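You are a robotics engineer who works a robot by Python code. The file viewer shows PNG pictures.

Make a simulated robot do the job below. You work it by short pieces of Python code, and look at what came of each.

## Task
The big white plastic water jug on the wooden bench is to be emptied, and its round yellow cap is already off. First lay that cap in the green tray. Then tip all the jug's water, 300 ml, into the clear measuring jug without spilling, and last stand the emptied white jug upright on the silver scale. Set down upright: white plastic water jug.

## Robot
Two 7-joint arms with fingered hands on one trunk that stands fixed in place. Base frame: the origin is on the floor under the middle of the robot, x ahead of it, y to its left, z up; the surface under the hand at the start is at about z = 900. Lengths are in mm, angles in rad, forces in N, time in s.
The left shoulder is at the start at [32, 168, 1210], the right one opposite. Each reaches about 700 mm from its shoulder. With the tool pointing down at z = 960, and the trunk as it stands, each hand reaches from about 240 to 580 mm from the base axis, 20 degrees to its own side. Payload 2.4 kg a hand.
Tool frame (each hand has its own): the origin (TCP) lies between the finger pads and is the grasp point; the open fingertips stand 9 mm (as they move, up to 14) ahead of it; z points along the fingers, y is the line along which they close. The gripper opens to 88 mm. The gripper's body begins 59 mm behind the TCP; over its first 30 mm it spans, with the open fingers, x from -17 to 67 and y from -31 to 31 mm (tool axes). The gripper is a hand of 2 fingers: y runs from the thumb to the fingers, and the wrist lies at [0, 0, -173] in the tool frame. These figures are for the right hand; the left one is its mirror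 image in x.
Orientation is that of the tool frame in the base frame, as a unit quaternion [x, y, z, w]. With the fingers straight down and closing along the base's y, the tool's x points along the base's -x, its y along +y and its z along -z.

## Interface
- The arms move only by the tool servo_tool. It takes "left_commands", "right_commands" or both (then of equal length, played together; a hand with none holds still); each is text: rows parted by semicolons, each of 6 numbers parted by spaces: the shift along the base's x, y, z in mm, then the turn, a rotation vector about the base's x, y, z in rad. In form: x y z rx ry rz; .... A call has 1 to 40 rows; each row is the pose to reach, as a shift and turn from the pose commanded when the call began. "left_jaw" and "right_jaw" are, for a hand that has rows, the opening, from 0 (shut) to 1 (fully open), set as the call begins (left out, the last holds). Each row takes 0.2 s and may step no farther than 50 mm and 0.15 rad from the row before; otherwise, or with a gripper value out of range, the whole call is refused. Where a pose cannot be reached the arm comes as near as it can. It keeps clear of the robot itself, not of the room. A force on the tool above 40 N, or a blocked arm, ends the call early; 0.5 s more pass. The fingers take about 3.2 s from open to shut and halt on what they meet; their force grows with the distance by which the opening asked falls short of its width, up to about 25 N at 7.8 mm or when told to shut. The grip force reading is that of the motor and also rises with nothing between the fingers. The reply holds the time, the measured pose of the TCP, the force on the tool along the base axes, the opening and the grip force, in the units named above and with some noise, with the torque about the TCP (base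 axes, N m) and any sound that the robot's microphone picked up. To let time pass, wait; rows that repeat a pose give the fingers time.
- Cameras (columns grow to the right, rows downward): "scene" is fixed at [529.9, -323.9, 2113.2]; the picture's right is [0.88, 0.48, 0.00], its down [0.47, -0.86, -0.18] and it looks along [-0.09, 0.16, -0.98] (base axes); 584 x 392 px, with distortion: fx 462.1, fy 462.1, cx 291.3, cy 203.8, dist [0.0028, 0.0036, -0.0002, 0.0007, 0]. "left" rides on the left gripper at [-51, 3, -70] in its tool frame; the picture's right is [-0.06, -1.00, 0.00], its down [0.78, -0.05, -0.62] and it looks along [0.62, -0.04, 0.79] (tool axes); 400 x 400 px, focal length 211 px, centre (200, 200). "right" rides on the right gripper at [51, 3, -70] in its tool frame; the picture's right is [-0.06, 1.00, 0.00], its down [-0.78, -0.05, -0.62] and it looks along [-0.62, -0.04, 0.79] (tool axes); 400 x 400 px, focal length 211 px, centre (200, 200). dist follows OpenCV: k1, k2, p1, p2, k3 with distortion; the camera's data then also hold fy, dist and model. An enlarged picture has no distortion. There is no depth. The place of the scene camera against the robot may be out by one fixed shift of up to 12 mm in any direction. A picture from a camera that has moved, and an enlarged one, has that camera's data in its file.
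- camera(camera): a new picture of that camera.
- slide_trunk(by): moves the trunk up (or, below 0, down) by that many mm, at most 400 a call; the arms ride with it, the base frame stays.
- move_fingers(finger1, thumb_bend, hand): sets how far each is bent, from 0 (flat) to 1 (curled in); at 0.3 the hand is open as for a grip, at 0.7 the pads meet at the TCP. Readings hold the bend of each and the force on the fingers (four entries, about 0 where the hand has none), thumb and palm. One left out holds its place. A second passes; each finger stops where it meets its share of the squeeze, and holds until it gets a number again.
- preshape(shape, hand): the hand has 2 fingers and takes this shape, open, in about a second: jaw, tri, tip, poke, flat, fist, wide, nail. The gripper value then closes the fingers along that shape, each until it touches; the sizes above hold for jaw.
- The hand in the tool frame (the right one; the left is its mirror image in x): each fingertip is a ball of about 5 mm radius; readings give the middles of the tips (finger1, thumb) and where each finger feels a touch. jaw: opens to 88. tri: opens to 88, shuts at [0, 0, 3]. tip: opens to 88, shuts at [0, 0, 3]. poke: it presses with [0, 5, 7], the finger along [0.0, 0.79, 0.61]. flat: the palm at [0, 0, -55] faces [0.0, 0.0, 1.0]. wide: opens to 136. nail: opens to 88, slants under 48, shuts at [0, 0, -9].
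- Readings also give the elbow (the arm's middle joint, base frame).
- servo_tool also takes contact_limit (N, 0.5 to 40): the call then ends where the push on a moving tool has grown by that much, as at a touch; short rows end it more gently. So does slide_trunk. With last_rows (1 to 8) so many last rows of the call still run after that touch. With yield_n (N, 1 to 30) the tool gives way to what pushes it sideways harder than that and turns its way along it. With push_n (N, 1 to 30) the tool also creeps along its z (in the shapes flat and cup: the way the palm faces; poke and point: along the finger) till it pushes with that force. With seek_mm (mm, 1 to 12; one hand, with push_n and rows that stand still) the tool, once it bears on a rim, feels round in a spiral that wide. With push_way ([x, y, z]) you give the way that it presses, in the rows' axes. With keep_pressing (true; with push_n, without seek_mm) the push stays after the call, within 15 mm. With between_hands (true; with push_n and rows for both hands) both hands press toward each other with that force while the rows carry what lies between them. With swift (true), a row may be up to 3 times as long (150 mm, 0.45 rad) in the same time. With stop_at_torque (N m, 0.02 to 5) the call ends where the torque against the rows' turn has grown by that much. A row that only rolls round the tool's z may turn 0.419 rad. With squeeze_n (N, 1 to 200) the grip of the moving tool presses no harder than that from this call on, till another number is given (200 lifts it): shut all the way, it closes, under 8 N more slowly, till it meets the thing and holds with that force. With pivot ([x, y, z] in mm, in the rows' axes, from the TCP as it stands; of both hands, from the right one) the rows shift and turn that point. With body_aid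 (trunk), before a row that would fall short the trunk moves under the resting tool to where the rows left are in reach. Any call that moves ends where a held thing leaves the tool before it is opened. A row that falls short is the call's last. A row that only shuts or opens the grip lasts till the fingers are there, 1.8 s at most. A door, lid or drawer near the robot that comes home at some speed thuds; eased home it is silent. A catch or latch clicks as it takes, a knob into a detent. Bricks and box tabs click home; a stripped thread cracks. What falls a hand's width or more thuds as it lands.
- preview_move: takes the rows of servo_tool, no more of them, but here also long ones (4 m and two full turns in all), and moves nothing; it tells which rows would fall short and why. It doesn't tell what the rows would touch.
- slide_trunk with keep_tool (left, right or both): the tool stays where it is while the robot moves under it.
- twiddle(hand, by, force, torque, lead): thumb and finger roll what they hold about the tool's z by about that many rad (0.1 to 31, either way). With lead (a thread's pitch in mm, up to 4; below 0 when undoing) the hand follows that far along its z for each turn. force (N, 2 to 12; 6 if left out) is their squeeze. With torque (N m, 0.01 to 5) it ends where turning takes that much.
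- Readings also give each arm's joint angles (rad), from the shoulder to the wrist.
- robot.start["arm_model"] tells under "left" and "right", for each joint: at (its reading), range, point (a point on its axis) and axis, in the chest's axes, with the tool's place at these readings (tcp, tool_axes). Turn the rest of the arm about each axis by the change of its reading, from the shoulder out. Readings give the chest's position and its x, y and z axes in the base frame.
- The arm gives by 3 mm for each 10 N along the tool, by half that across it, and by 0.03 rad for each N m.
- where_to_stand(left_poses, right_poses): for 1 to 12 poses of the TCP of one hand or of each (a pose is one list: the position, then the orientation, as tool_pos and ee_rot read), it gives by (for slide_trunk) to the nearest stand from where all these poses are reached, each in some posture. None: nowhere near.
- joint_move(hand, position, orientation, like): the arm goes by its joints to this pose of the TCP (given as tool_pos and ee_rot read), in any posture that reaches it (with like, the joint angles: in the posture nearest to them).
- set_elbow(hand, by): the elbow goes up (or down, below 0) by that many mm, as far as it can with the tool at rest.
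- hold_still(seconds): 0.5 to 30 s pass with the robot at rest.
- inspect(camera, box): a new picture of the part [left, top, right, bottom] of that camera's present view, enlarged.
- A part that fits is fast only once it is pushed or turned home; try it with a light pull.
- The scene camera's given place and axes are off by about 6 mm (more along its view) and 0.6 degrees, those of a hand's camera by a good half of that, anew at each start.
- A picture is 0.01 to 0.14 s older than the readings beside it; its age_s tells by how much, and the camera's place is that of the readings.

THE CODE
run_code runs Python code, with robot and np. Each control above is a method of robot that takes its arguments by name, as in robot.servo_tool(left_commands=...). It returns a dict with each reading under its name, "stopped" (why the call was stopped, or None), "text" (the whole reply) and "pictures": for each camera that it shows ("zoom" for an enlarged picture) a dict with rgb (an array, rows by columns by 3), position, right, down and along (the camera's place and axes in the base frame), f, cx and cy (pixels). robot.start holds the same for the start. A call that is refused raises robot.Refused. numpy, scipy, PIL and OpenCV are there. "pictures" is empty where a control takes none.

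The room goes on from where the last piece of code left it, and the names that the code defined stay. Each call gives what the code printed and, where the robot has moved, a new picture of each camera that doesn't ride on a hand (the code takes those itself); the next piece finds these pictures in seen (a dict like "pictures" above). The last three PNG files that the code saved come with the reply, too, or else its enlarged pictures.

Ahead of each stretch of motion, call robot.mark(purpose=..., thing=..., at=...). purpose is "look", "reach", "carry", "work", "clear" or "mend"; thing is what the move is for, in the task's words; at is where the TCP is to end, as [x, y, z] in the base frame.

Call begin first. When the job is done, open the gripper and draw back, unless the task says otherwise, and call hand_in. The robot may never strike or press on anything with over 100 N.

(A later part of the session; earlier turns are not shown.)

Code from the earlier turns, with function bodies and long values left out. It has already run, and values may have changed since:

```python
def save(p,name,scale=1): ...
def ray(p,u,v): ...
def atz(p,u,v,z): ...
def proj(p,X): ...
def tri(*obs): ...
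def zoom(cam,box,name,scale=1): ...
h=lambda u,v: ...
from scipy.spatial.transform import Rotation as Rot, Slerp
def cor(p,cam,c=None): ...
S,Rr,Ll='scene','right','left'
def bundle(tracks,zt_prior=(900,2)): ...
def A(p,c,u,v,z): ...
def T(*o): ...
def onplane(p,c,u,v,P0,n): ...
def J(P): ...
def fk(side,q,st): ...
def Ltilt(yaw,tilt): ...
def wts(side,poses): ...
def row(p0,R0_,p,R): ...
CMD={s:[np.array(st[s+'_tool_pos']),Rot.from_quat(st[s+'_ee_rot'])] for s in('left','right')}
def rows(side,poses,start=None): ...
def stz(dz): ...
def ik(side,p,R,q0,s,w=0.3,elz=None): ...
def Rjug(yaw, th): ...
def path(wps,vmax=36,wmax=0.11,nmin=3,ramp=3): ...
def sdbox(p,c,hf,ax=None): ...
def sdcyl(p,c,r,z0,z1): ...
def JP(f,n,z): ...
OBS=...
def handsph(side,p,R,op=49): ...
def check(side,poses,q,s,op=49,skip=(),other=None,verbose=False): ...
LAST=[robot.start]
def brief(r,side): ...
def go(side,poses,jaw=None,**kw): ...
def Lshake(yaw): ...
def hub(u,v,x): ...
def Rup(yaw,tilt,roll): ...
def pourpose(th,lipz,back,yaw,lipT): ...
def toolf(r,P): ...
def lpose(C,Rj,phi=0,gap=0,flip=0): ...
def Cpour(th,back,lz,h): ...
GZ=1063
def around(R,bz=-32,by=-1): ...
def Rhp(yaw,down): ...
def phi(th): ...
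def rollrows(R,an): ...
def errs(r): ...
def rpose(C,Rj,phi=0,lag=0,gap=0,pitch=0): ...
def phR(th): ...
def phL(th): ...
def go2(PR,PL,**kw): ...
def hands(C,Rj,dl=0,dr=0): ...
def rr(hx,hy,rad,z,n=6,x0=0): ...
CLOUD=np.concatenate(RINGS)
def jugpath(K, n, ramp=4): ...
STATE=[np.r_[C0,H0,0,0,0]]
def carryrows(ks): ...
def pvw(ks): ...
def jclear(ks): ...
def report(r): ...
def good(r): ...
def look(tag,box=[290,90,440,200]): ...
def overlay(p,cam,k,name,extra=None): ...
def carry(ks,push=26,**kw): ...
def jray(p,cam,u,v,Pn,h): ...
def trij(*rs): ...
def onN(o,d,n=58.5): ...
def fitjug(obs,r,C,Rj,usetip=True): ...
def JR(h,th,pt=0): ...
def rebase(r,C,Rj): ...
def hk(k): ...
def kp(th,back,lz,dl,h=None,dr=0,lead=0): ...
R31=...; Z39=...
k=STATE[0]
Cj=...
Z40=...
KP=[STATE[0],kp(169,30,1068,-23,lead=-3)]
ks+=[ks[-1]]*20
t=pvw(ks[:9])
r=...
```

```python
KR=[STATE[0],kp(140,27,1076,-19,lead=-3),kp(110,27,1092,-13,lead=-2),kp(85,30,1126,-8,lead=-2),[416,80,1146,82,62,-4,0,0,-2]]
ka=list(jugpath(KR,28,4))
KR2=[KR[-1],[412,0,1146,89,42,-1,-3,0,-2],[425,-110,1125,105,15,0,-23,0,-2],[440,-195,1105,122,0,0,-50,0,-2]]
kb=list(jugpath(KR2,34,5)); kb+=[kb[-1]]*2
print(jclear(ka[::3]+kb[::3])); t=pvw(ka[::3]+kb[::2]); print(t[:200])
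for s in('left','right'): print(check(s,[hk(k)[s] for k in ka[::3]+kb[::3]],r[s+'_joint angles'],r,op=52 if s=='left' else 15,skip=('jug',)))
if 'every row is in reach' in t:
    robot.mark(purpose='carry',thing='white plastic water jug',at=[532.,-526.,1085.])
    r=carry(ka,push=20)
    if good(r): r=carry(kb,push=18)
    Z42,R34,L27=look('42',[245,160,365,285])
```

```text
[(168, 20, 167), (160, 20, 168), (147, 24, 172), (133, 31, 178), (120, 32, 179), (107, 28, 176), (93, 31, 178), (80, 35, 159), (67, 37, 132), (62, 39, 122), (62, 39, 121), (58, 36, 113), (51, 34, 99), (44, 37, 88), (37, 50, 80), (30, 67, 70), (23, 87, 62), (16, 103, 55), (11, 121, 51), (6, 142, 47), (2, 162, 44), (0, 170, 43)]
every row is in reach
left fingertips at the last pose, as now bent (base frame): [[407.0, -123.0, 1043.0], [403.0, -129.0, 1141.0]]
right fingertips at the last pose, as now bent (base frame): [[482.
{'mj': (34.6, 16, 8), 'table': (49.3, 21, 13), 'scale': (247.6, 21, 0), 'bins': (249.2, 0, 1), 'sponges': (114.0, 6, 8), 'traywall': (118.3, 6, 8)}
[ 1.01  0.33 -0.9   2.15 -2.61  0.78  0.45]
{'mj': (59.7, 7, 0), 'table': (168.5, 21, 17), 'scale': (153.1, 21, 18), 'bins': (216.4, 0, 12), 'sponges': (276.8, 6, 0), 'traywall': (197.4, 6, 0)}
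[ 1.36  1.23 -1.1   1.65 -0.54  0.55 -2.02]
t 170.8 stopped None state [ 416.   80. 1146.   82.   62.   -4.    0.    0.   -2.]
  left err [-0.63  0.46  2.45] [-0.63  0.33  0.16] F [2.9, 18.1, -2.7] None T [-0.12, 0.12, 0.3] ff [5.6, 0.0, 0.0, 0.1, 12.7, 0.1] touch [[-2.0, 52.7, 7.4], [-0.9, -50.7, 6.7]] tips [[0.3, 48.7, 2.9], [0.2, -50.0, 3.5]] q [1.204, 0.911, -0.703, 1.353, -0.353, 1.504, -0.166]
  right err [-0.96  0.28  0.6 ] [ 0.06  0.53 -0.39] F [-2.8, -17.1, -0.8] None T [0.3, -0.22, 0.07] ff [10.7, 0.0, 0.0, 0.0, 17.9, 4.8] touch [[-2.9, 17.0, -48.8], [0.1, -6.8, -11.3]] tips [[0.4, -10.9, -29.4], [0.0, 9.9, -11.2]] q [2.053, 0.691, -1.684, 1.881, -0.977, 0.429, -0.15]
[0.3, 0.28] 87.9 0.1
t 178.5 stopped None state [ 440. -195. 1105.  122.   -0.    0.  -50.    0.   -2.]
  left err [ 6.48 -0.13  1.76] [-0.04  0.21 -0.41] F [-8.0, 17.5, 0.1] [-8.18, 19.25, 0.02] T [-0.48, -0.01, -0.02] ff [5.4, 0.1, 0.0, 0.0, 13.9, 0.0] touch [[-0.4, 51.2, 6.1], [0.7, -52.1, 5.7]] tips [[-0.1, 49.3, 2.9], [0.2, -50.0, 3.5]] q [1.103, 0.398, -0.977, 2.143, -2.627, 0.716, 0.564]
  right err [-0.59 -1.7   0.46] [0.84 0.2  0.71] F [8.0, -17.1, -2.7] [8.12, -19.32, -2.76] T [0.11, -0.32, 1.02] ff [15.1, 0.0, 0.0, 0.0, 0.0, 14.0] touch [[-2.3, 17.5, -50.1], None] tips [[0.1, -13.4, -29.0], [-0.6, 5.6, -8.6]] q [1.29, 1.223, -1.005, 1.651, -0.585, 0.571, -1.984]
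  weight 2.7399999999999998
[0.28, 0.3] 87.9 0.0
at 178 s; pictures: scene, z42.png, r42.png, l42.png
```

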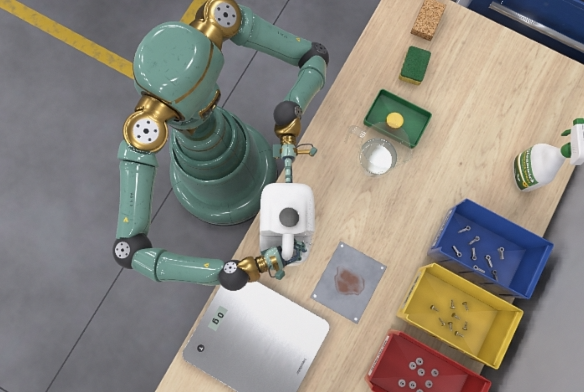

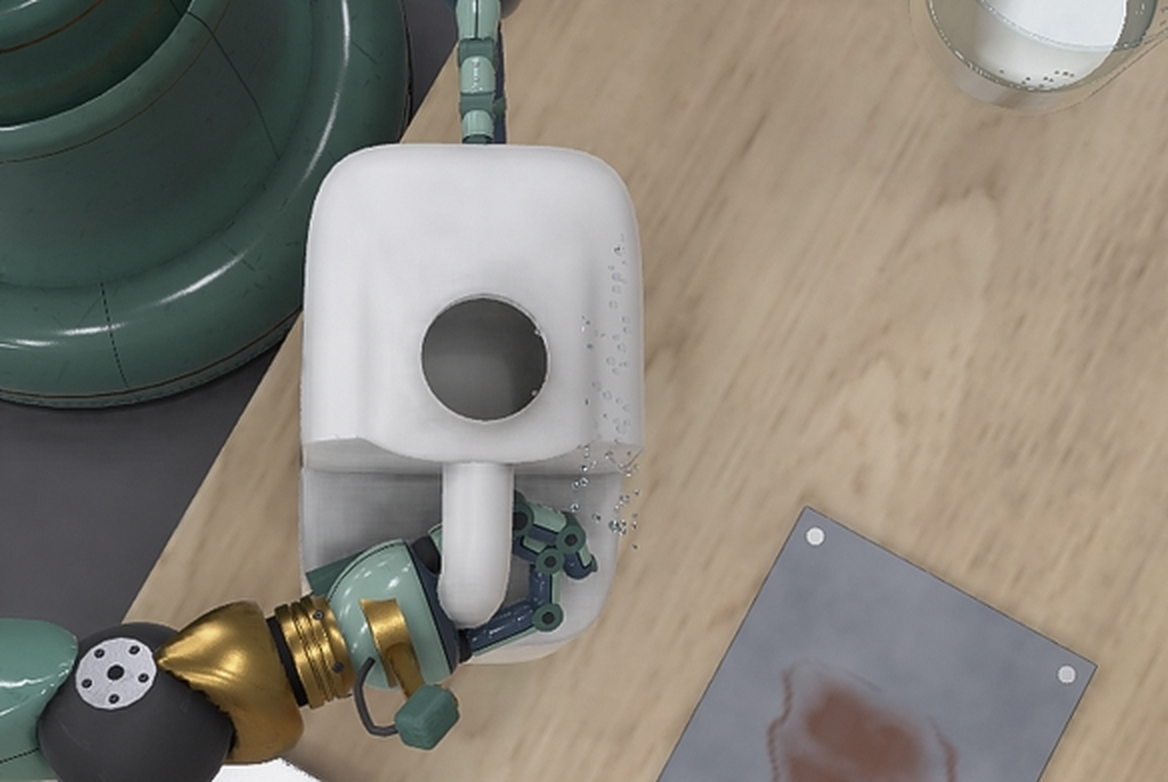

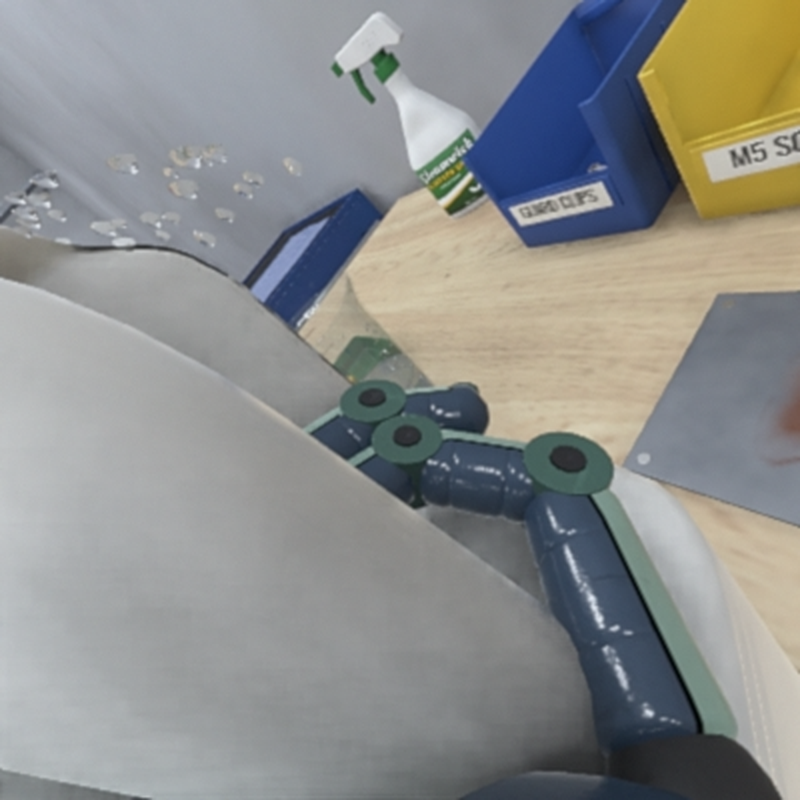

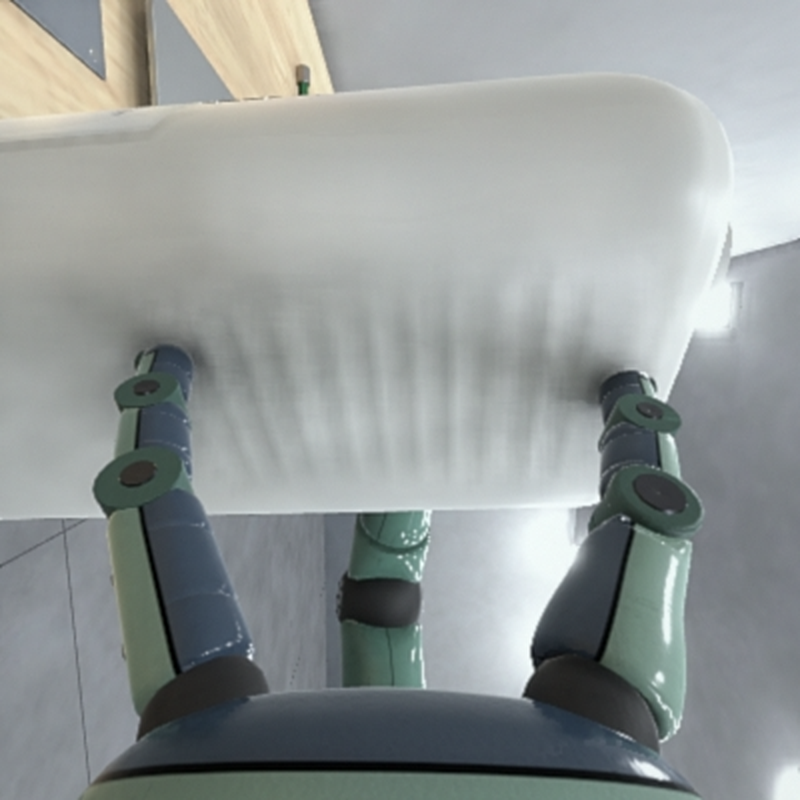

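```python
k=STATE[0]
Cj,Rjn=fitjug([('mouth',Z42,S,485,357),('nN',Z42,S,303,468),('nF',Z42,S,622,475)],r,k[:3],JR(k[3],k[4]))
Fv=JR(k[3],0).apply([1,0,0])
for s in('left','right'): CMD[s]=[np.array(r[s+'_tool_pos']),Rot.from_quat(r[s+'_ee_rot'])]
robot.mark(purpose='clear',thing='white plastic water jug',at=[float(x) for x in CMD['left'][0]+35*Fv])
r=go('left',[(CMD['left'][0]+d*Fv,CMD['left'][1]) for d in (2,4,6,8,10,13,17,23,31,38,42)])
brief(r,'right')
Z43,R35,L28=look('43',[245,160,365,285])
```

```text
res [ 0.24  0.3   0.04  0.39  0.47 -0.3  -0.88  0.68 -1.23]
C [ 441.31 -197.09 1098.71] heading,pitch,tilt [119.01   1.25   4.09] mouth [ 446.19 -192.04 1192.75] lip [ 464.53 -181.92 1191.25]
tips in jug [[ 90.73 -15.97 -53.  ]
 [ 85.75  -2.91  45.31]] ring [-66.27  -3.07  10.48]
clear {'mj': 169, 'table': 32}
stop None t 181.2 chest [28.1, -0.0, 1100.0]
{'tool_pos': [385.0, -84.8, 1089.1], 'ee_rot': [-0.167, 0.699, -0.664, 0.206], 'contact_force': [-0.3, -0.3, 1.2], 'torque': [-0.01, -0.02, 0.07], 'gripper_width': 87.0, 'grasp_force': 0.0, 'shape': 'jaw', 'bend': [0.3, 0.31], 'finger forces': [0.0, 0.1, 0.0, 0.1, 0.0, 0.1], 'fingertips': [[-0.3, 49.2, 3.3], [0.5, -48.9, 2.7]], 'joint angles': [1.066, 0.513, -0.937, 2.276, -2.583, 0.744, 0.569], 'elbow': [255.9, 280.7, 972.0]}
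left joints allow a turn about the tool's z of [4.014, -2.967]
err [ 2.26 -7.62 -2.9 ] [ 0.85 -0.02 -0.06]
stop None t 181.2 chest [28.1, -0.0, 1100.0]
{'tool_pos': [507.3, -212.0, 1106.1], 'ee_rot': [0.727, 0.076, 0.497, -0.467], 'contact_force': [0.4, -0.3, -3.1], 'torque': [-0.03, -0.24, -0.02], 'gripper_width': 12.6, 'grasp_force': 15.1, 'shape': 'fingers', 'bend': [1.0, 0.79], 'finger forces': [9.4, 0.0, 0.0, 0.0, 18.9, 2.3], 'fingertips': [[-0.7, -14.7, -28.1], [-0.5, 5.1, -8.3]], 'touch': [[-1.8, 17.4, -48.9], [0.8, -19.3, -35.3]], 'joint angles': [1.307, 1.232, -1.035, 1.691, -0.627, 0.517, -1.936], 'elbow': [154.0, -414.9, 1073.8]}
left joints allow a turn about the tool's z of [4.014, -2.967]
at 181 s; pictures: scene, z43.png, r43.png, l43.png
```

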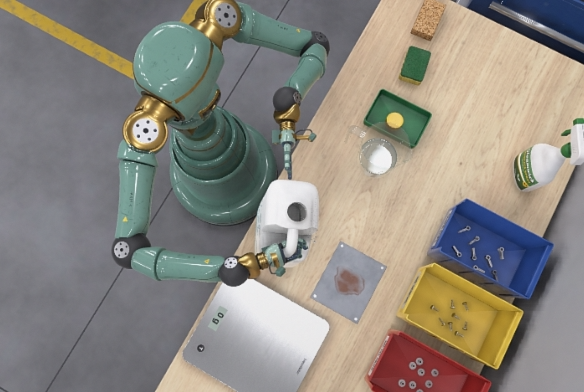

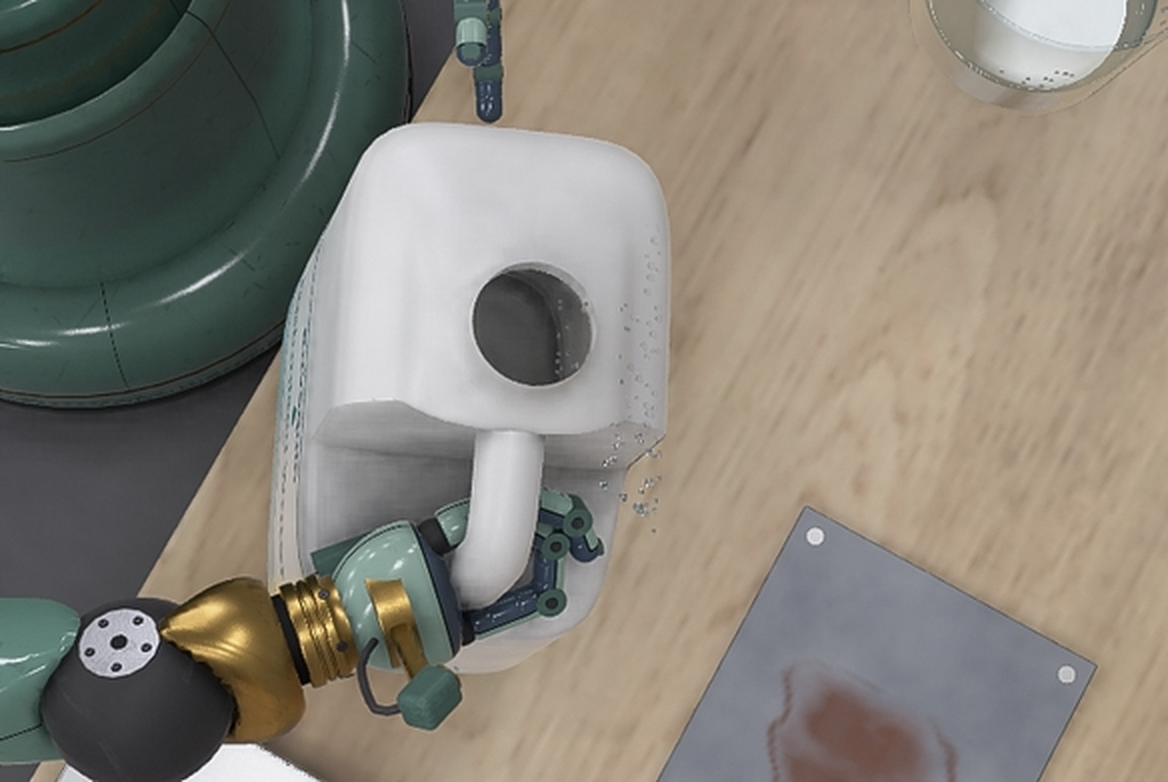

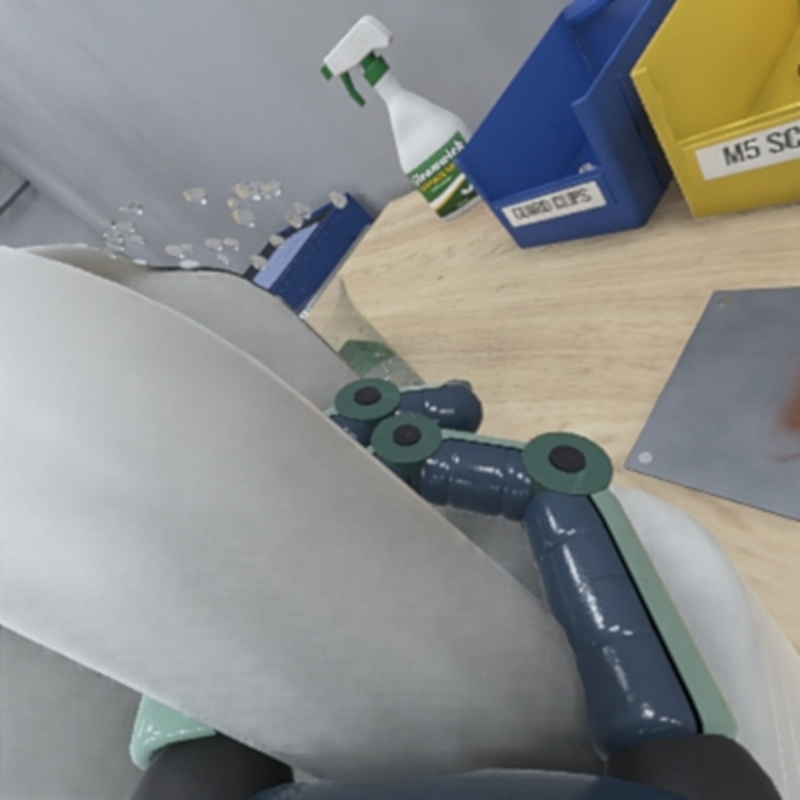

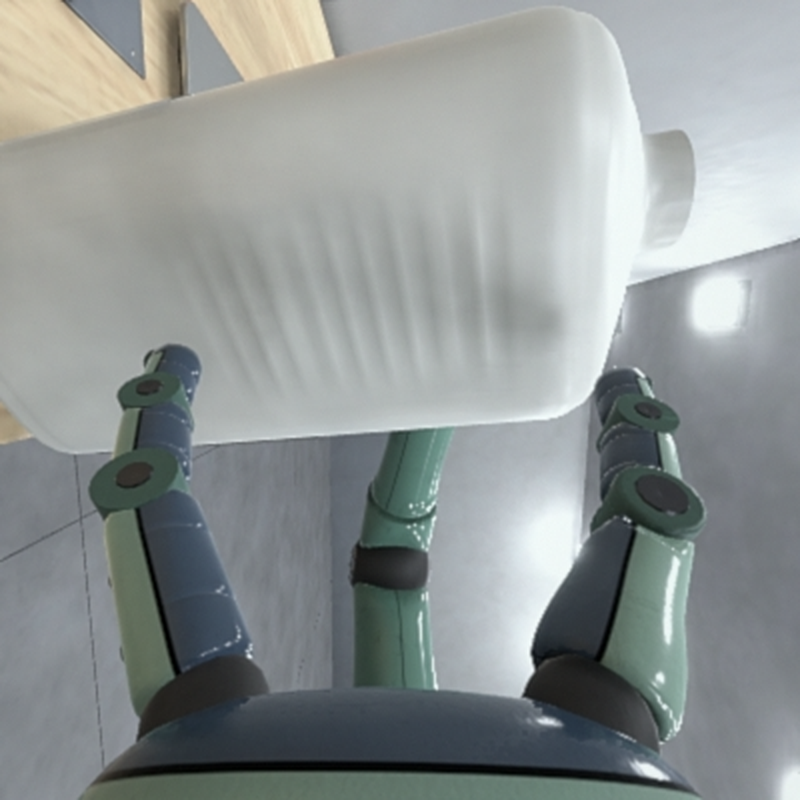

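```python
Cj,Rjn=fitjug([('mouth',Z43,S,533,324),('nN',Z43,S,313,440),('nF',Z43,S,627,470),('drop',Z43,S,295,413),('mouth',L28,Ll,680,188)],r,Cj,JR(115,12,6),usetip=False)
for s in('left','right'): CMD[s]=[np.array(r[s+'_tool_pos']),Rot.from_quat(r[s+'_ee_rot'])]
relp,relR=Rjn.inv().apply(CMD['right'][0]-Cj),Rjn.inv()*CMD['right'][1]
def rj(C,R): return np.array(C)+R.apply(relp),R*relR
e=Rjn.as_euler('ZYX',degrees=True)
SCZ=919.0; CS=np.array([503,-460,GZ-900.3+SCZ]); HS=78
wp=[tuple(CMD['right']),rj([462,-250,1128],JR(108,e[2]*0.7,e[1]*0.7)),rj([490,-380,1130],JR(90,e[2]*0.2,e[1]*0.2)),rj(CS+[0,0,28],JR(HS,0))]
rp=path(wp,vmax=17,wmax=0.05,ramp=4); n=len(rp)
LW2=np.array([400,325,1075.])
for vm in np.arange(40,10,-0.25):
    lp=path([tuple(CMD['left']),(np.array([372,20,1120]),Lshake(-56)),(np.array([365,170,1125]),Lshake(-52)),(LW2,Lshake(-40))],vmax=vm,ramp=4)
    if len(lp)==n: break
print(n,len(lp),rp[-1][0],rp[-1][1].apply([0,0,1]))
cl=[min(float(OBS[o](p+(R*relR.inv()).apply(CLOUD-relp)).min()) for o in('scale','table','bins')) for p,R in rp]; print(np.round(cl))
print(check('right',rp+[rj(CS,JR(HS,0))],r['right_joint angles'],r,op=15,skip=('jug',))); print(check('left',lp,r['left_joint angles'],r,skip=('jug',)))
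t=robot.preview_move(right_commands=rows('right',rp+[rj(CS,JR(HS,0))]),left_commands=rows('left',lp+lp[-1:]))['text']; print(t)
```

```text
res [ 0.46  0.24 -0.22 -0.18  0.39 -0.65  0.26  0.53 -0.68  0.11  0.1  -1.35]
C [ 442.96 -188.15 1100.46] heading,pitch,tilt [116.13   4.28  10.17] mouth [ 454.86 -174.6  1193.02] lip [ 473.54 -165.74 1189.32]
tips in jug [[121.12  -6.33 -51.31]
 [110.62  17.81  43.2 ]] ring [-68.59  -3.38   4.46]
clear {'mj': 161, 'table': 27}
23 23 [ 537.76 -518.54 1119.93] [0.97 0.2  0.12]
[29. 32. 37. 43. 50. 49. 48. 46. 46. 46. 46. 46. 46. 46. 46. 46. 45. 42.
 38. 34. 32. 30. 29.]
{'mj': (251.7, 0, 1), 'table': (132.1, 23, 18), 'scale': (114.3, 23, 19), 'bins': (228.1, 14, 0), 'sponges': (545.6, 0, 1), 'traywall': (423.9, 0, 1)}
[ 1.17  1.15 -0.72  0.73 -0.36  0.72 -2.48]
{'mj': (72.5, 9, 0), 'table': (68.5, 0, 13), 'scale': (278.1, 0, 0), 'bins': (353.9, 0, 8), 'sponges': (106.2, 22, 0), 'traywall': (111.8, 22, 0)}
[ 1.27  1.78 -1.33  1.89  0.28  0.6  -1.87]
every row is in reach
left fingertips at the last pose, as now bent (base frame): [[402.0, 323.0, 1027.0], [401.0, 324.0, 1125.0]]
right fingertips at the last pose, as now bent (base frame): [[507.0, -513.0, 1098.0], [530.0, -524.0, 1088.0]]
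at 181 s; pictures: scene
```

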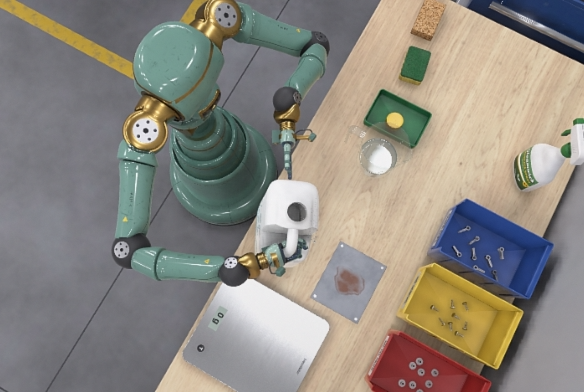

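```python
CS=np.array([500,-458,GZ-900.3+SCZ]); HS=72
wp=[tuple(CMD['right']),rj([462,-250,1128],JR(107,e[2]*0.7,e[1]*0.7)),rj([490,-380,1130],JR(86,e[2]*0.2,e[1]*0.2)),rj(CS+[0,0,24],JR(HS,0))]
rp=path(wp,vmax=16,wmax=0.05,ramp=4); n=len(rp)
for vm in np.arange(40,10,-0.25):
    lp=path([tuple(CMD['left']),(np.array([372,20,1120]),Lshake(-56)),(np.array([365,170,1125]),Lshake(-52)),(LW2,Lshake(-40))],vmax=vm,ramp=4)
    if len(lp)==n: break
t=robot.preview_move(right_commands=rows('right',rp+[rj(CS,JR(HS,0))]),left_commands=rows('left',lp+lp[-1:]))['text']; print(t[:80])
if 'every row is in reach' in t:
    robot.mark(purpose='carry',thing='white plastic water jug',at=[float(x) for x in rj(CS,JR(HS,0))[0]])
    r=go2(rp,lp)
    Z44=zoom('scene',[170,265,335,392],'z44.png',2)
    LZ5=zoom('left',[45,60,205,220],'lz5.png',2)
    LZ6=zoom('left',[140,165,250,275],'lz6.png',2)
```

```text
every row is in reach
left fingertips at the last pose, as now bent (base frame)
clock: 186.7
left_tool_pos: [400.2, 325.6, 1078.1]
left_ee_rot: [-0.297, 0.643, -0.641, 0.295]
left_contact_force: [-0.9, 0.0, -0.1]
left_torque: [-0.01, -0.03, -0.01]
left_gripper_width: 87.0
left_grasp_force: 0.1
left_shape: jaw
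left_bend: [0.3, 0.31]
left_finger forces: [0.0, 0.0, 0.0, 0.0, 0.1, 0.0]
left_fingertips: [[-0.3, 49.2, 3.3], [0.5, -48.9, 2.7]]
left_joint angles: [1.215, 1.791, -1.281, 1.885, 0.29, 0.621, -1.871]
left_elbow: [17.2, 439.4, 1119.4]
right_tool_pos: [528.6, -518.9, 1115.4]
right_ee_rot: [0.639, -0.181, 0.696, -0.274]
right_contact_force: [-0.6, 0.3, -3.2]
right_torque: [-0.21, -0.08, 0.05]
right_gripper_width: 12.3
right_grasp_force: 16.2
right_shape: fingers
right_bend: [1.0, 0.78]
right_finger forces: [8.9, 0.0, 0.0, 0.0, 19.5, 3.5]
right_fingertips: [[-0.7, -14.7, -28.1], [0.6, 4.2, -8.1]]
right_touch: [[-1.7, 15.9, -49.9], [1.4, -19.6, -36.2]]
right_joint angles: [1.038, 1.285, -0.649, 1.026, -0.384, 0.459, -2.346]
right_elbow: [132.6, -422.1, 1064.2]
left joints allow a turn about the tool's z of: [1.222, -5.585]
right joints allow a turn about the tool's z of: [5.934, -0.873]
trunk travel left (down, up): [-329.0, 521.0]
chest position: [26.8, -0.3, 1101.4]
chest axes: [[0.995, 0.0, -0.0998], [0.0, 1.0, 0.0004], [0.0998, -0.0004, 0.995]]
right err [ 0.15  0.96 -0.53] [0.12 0.27 0.26]
left err [0.2 0.6 3.1] [ 0.08  0.22 -0.5 ]
at 187 s; pictures: scene, z44.png, lz5.png, lz6.png
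```

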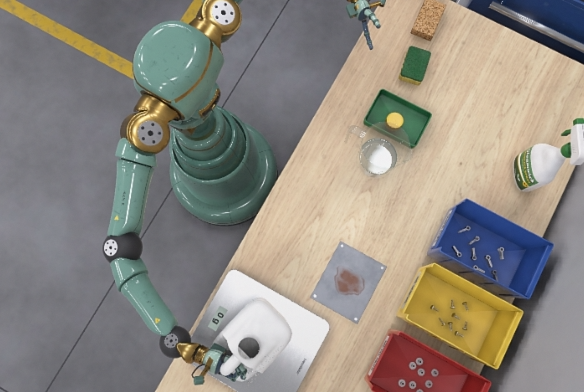

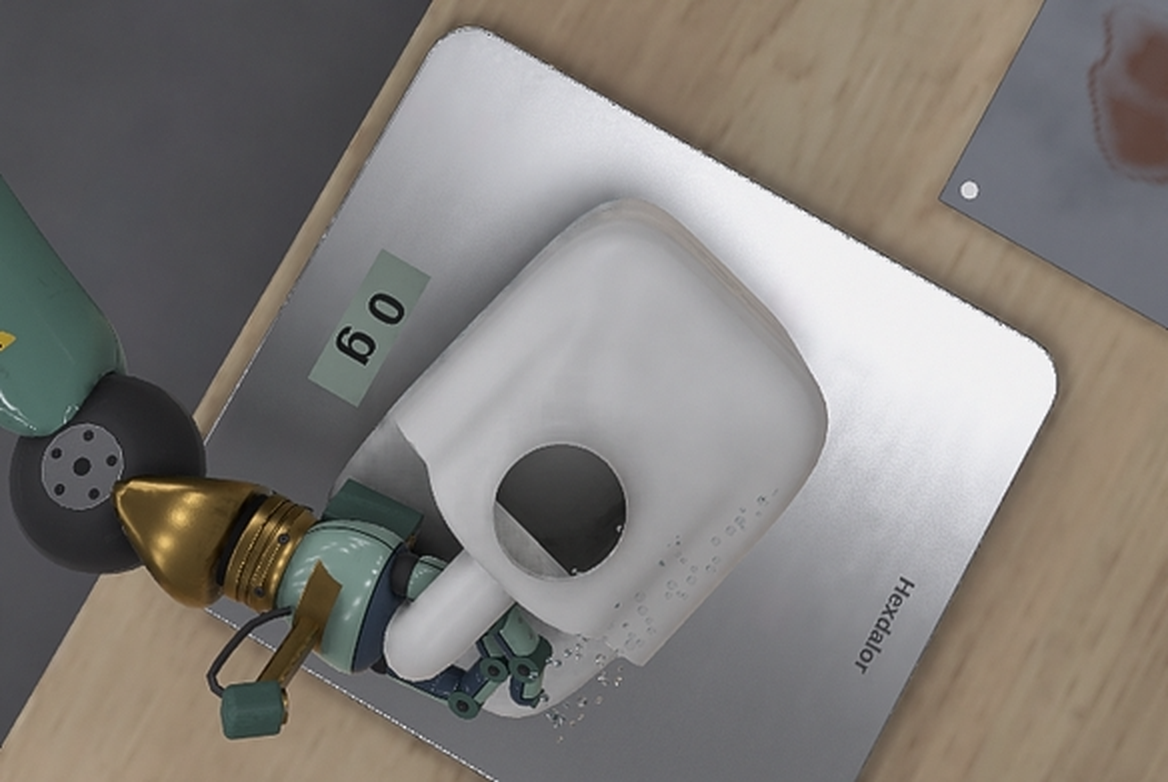

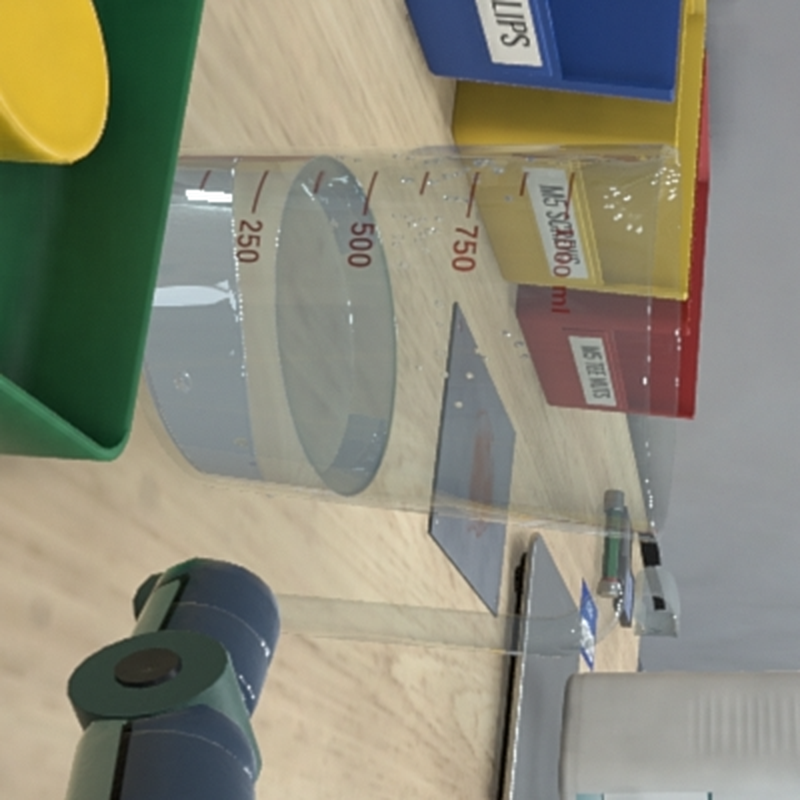

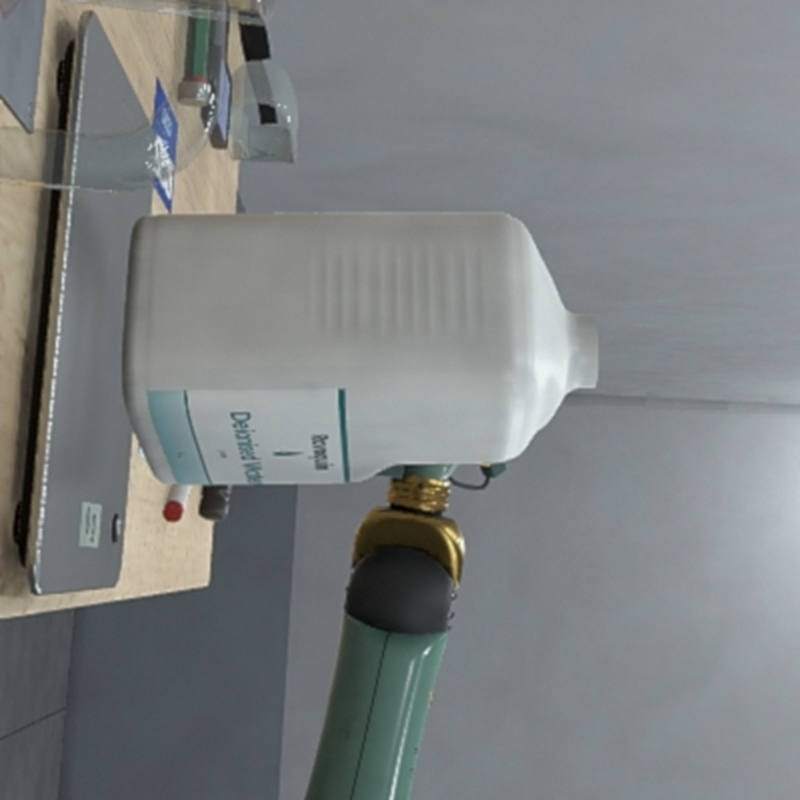

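```python
Cj,Rjn=fitjug([('mouth',Z44,S,560,510),('mouth',LZ6,Ll,598,351),('drop',LZ6,Ll,285,453),('lfront',LZ6,Ll,342,390)],r,CS+[0,0,24],JR(HS,0),usetip=False)
relp,relR=Rjn.inv().apply(CMD['right'][0]-Cj),Rjn.inv()*CMD['right'][1]
e=Rjn.as_euler('ZYX',degrees=True); HS=e[0]
if abs(e[1])<7 and abs(e[2])<7:
    CS=np.r_[Cj[:2],GZ-900.3+SCZ]
    r=go('right',path([tuple(CMD['right']),rj(CS+[0,0,9],JR(HS,0))],vmax=6,wmax=0.02,ramp=1))
    r=go('right',[rj(CS+[0,0,z],JR(HS,0)) for z in np.arange(7.5,-8,-1.5)],contact_limit=2.4)
    Z45=zoom('scene',[170,265,335,392],'z45.png',2)
    LZ7=zoom('left',[140,165,250,275],'lz7.png',2)
    R36=robot.camera(camera='right')['pictures']['right']; save(R36,'r36.png',2)
```

```text
res [ 0.    0.   -0.01  0.06  0.05 -0.03 -0.04  0.02 -0.   -0.  ]
C [ 498.48 -456.61 1103.66] heading,pitch,tilt [76.16  1.66  2.08] mouth [ 502.45 -454.78 1197.85] lip [ 522.82 -459.82 1197.09]
tips in jug [[736.67 277.5  -63.54]
 [733.34 281.56  34.43]] ring [-69.01  -0.     4.19]
clear {'mj': 413, 'table': 38}
stop None t 187.9 chest [26.0, -0.6, 1099.6]
{'tool_pos': [526.2, -518.9, 1103.8], 'ee_rot': [0.622, -0.181, 0.708, -0.281], 'contact_force': [0.9, 0.2, -2.3], 'torque': [-0.18, -0.07, 0.01], 'gripper_width': 12.4, 'grasp_force': 16.0, 'shape': 'fingers', 'bend': [1.0, 0.78], 'finger forces': [8.5, 0.0, 0.0, 0.1, 19.6, 3.8], 'fingertips': [[-0.7, -14.7, -28.1], [0.6, 4.2, -8.1]], 'touch': [[-1.8, 15.7, -50.2], [0.1, -19.2, -35.5]], 'joint angles': [0.953, 1.274, -0.6, 1.025, -0.202, 0.457, -2.519], 'elbow': [129.8, -422.8, 1053.0]}
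right joints allow a turn about the tool's z of [6.109, -0.873]
err [-1.77  1.18  0.81] [-0.21  0.3   0.06]
stop stopped in row 10 (right hand): the force on the tool changed by as much as was asked; the commanded pose now lies on the row's line, as far along as the tool got t 190.3 chest [25.9, -0.4, 1099.6]
{'tool_pos': [527.9, -519.5, 1093.6], 'ee_rot': [0.623, -0.181, 0.707, -0.282], 'contact_force': [-0.7, -0.4, -1.5], 'torque': [-0.19, -0.05, 0.0], 'gripper_width': 12.8, 'grasp_force': 14.4, 'shape': 'fingers', 'bend': [1.0, 0.77], 'finger forces': [7.9, 0.0, 0.0, 0.0, 16.8, 3.2], 'fingertips': [[-0.7, -14.7, -28.1], [-0.5, 4.9, -7.5]], 'touch': [[-1.8, 16.4, -48.6], [0.6, -19.1, -36.0]], 'joint angles': [0.925, 1.251, -0.576, 1.004, -0.194, 0.469, -2.552], 'elbow': [134.9, -420.5, 1048.3]}
right joints allow a turn about the tool's z of [6.109, -0.873]
stopped in row 10 (right hand) the force on the tool changed by as much as was asked; the commanded pose now lies on the row's line, as far along as the tool got
err [-0.07  0.58  7.11] [-0.15  0.43  0.19]
at 190 s; pictures: scene, z45.png, lz7.png, r36.png
```

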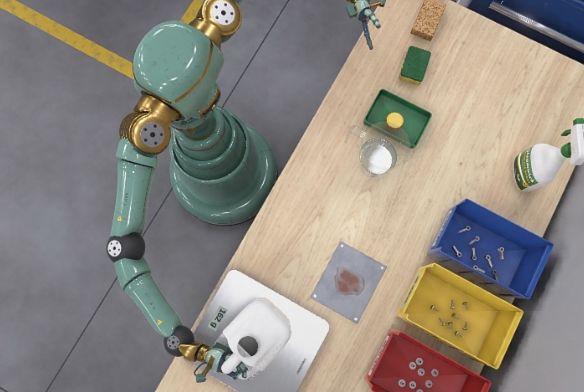

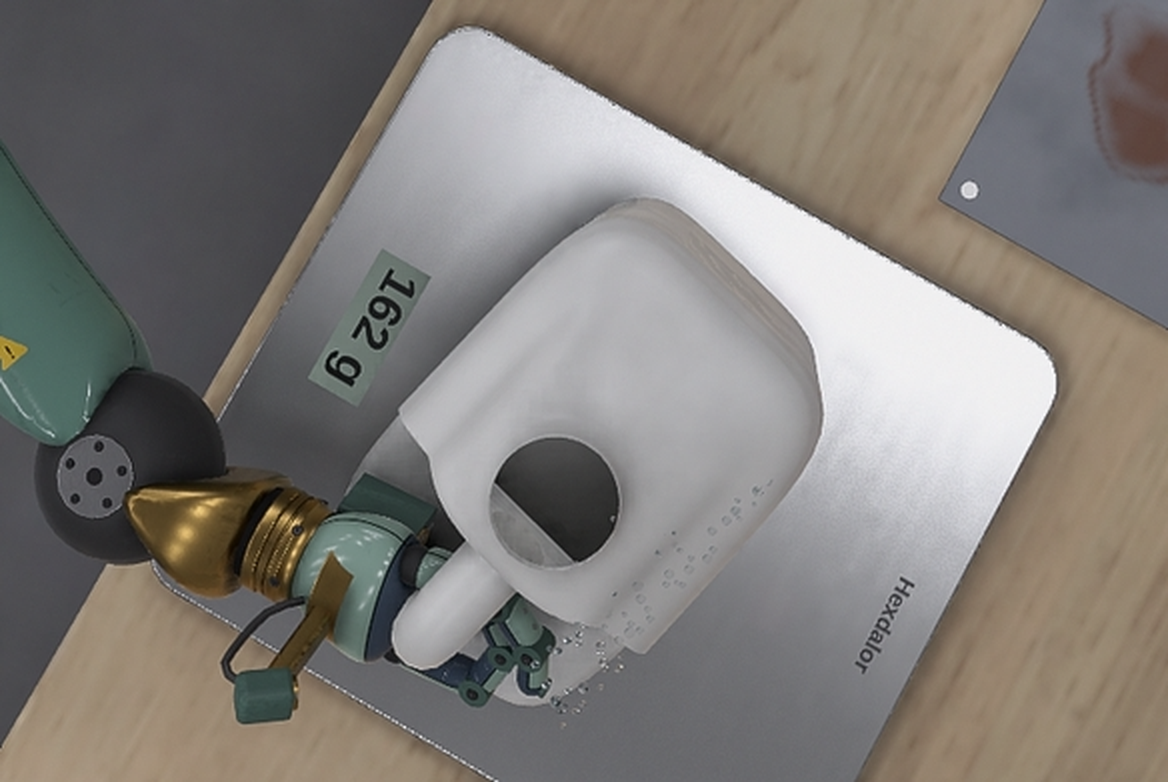

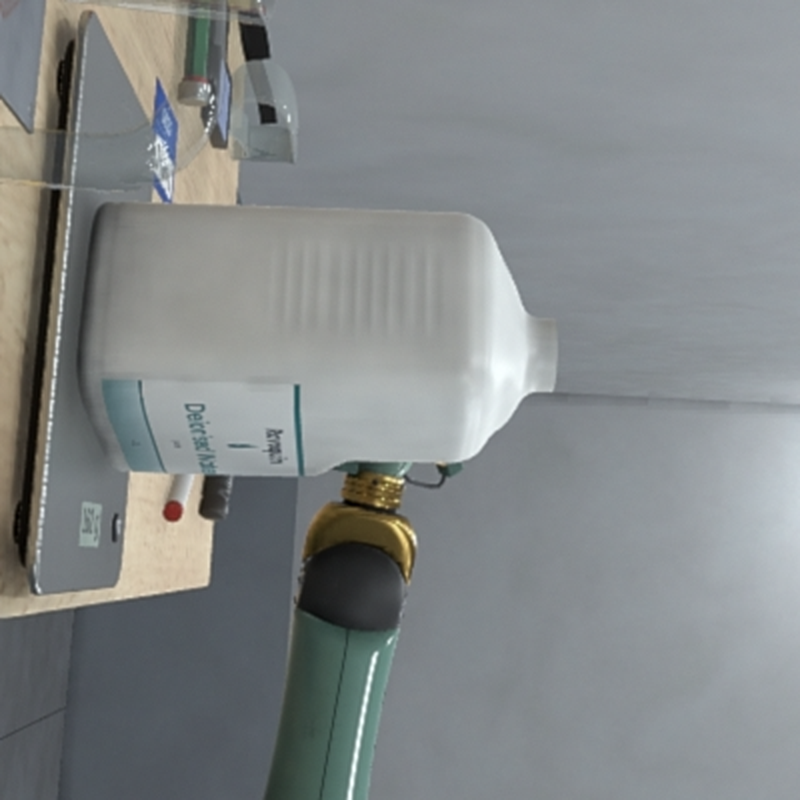

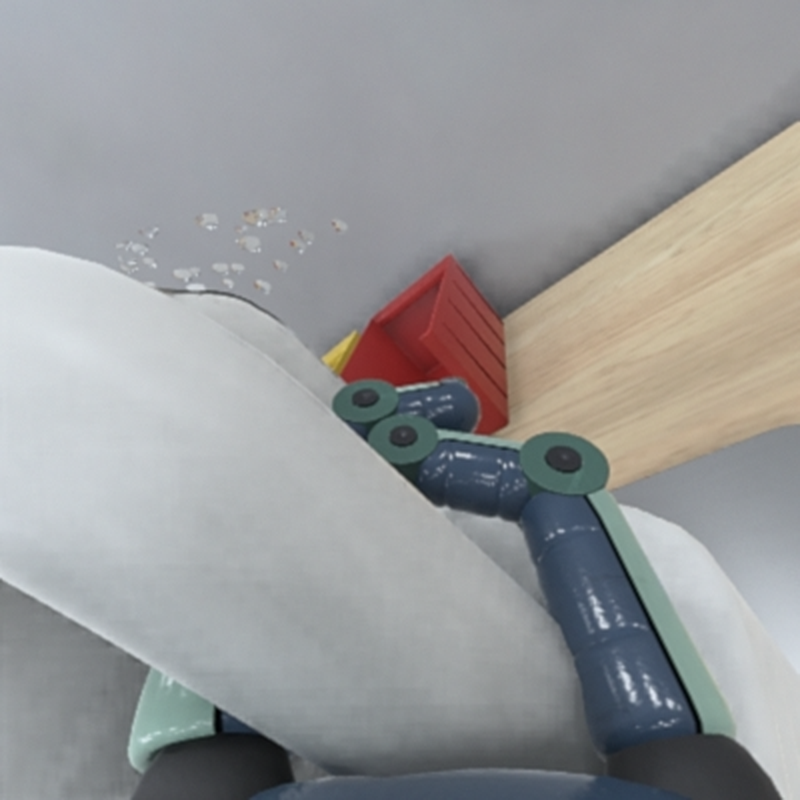

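```python
import inspect as _i
print(CMD)
p=robot.camera(camera='right'); save(p['pictures']['right'],'r.png',2)
print(p['text'])
zoom('scene',[170,265,335,392],'s.png',1)
zoom('left',[140,165,250,275],'l.png',1)
```

```text
{'left': [array([ 400.,  325., 1075.]), Rotation.from_matrix(array([[-0.64,  0.  ,  0.77],
                            [-0.77,  0.  , -0.64],
                            [-0.  , -1.  ,  0.  ]]))], 'right': [array([ 527.9, -519.5, 1093.6]), Rotation.from_matrix(array([[-0.06,  0.17,  0.98],
                            [-0.62, -0.78,  0.1 ],
                            [ 0.78, -0.61,  0.16]]))]}
taken
at 190 s; pictures: r.png, s.png, l.png
```

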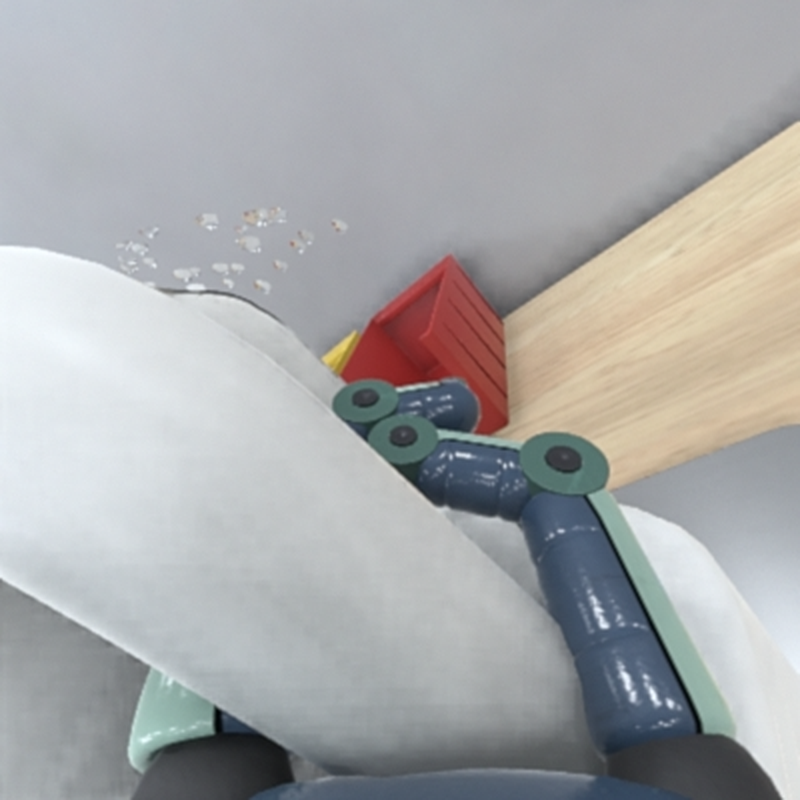

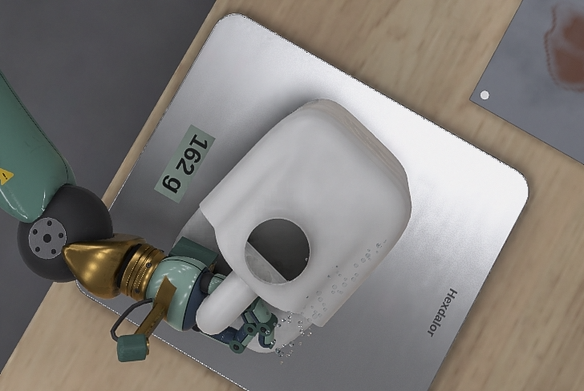

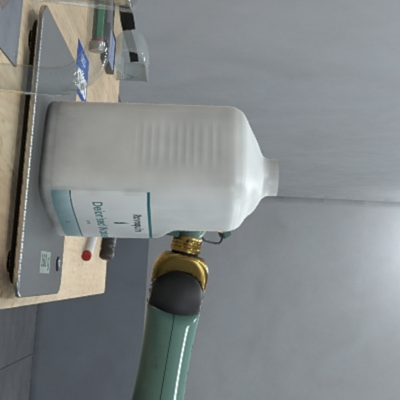

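```python
print(LAST[0]['text'])
print(Cj,Rjn.as_euler('zyx',degrees=True) if hasattr(Rjn,'as_euler') else Rjn)
zoom('scene',[195,320,275,392],'s2.png',2)
zoom('left',[175,215,225,265],'l2.png',2)
```

```text
clock: 190.3
left_tool_pos: [400.1, 325.7, 1078.1]
left_ee_rot: [-0.297, 0.643, -0.641, 0.295]
left_contact_force: [0.9, 1.1, 0.1]
left_torque: [0.0, -0.01, 0.0]
left_gripper_width: 87.0
left_grasp_force: 0.2
left_shape: jaw
left_bend: [0.3, 0.31]
left_finger forces: [0.0, 0.0, 0.0, 0.0, 0.1, 0.1]
left_fingertips: [[-0.3, 49.2, 3.3], [0.5, -48.9, 2.7]]
left_joint angles: [1.215, 1.791, -1.276, 1.887, 0.286, 0.621, -1.864]
left_elbow: [17.5, 436.8, 1117.8]
right_tool_pos: [527.9, -519.5, 1093.6]
right_ee_rot: [0.623, -0.181, 0.707, -0.282]
right_contact_force: [-0.7, -0.4, -1.5]
right_torque: [-0.19, -0.05, 0.0]
right_gripper_width: 12.8
right_grasp_force: 14.4
right_shape: fingers
right_bend: [1.0, 0.77]
right_finger forces: [7.9, 0.0, 0.0, 0.0, 16.8, 3.2]
right_fingertips: [[-0.7, -14.7, -28.1], [-0.5, 4.9, -7.5]]
right_touch: [[-1.8, 16.4, -48.6], [0.6, -19.1, -36.0]]
right_joint angles: [0.925, 1.251, -0.576, 1.004, -0.194, 0.469, -2.552]
right_elbow: [134.9, -420.5, 1048.3]
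right joints allow a turn about the tool's z of: [6.109, -0.873]
trunk travel left (down, up): [-329.0, 521.0]
chest position: [25.9, -0.4, 1099.6]
chest axes: [[0.995, 0.0, -0.1002], [0.0, 1.0, 0.0003], [0.1002, -0.0003, 0.995]]
stopped in row 10 (right hand): the force on the tool changed by as much as was asked; the commanded pose now lies on the row's line, as far along as the tool got
[ 498.48 -456.61 1103.66] [76.16  2.41 -1.12]
at 190 s; pictures: s2.png, l2.png
```

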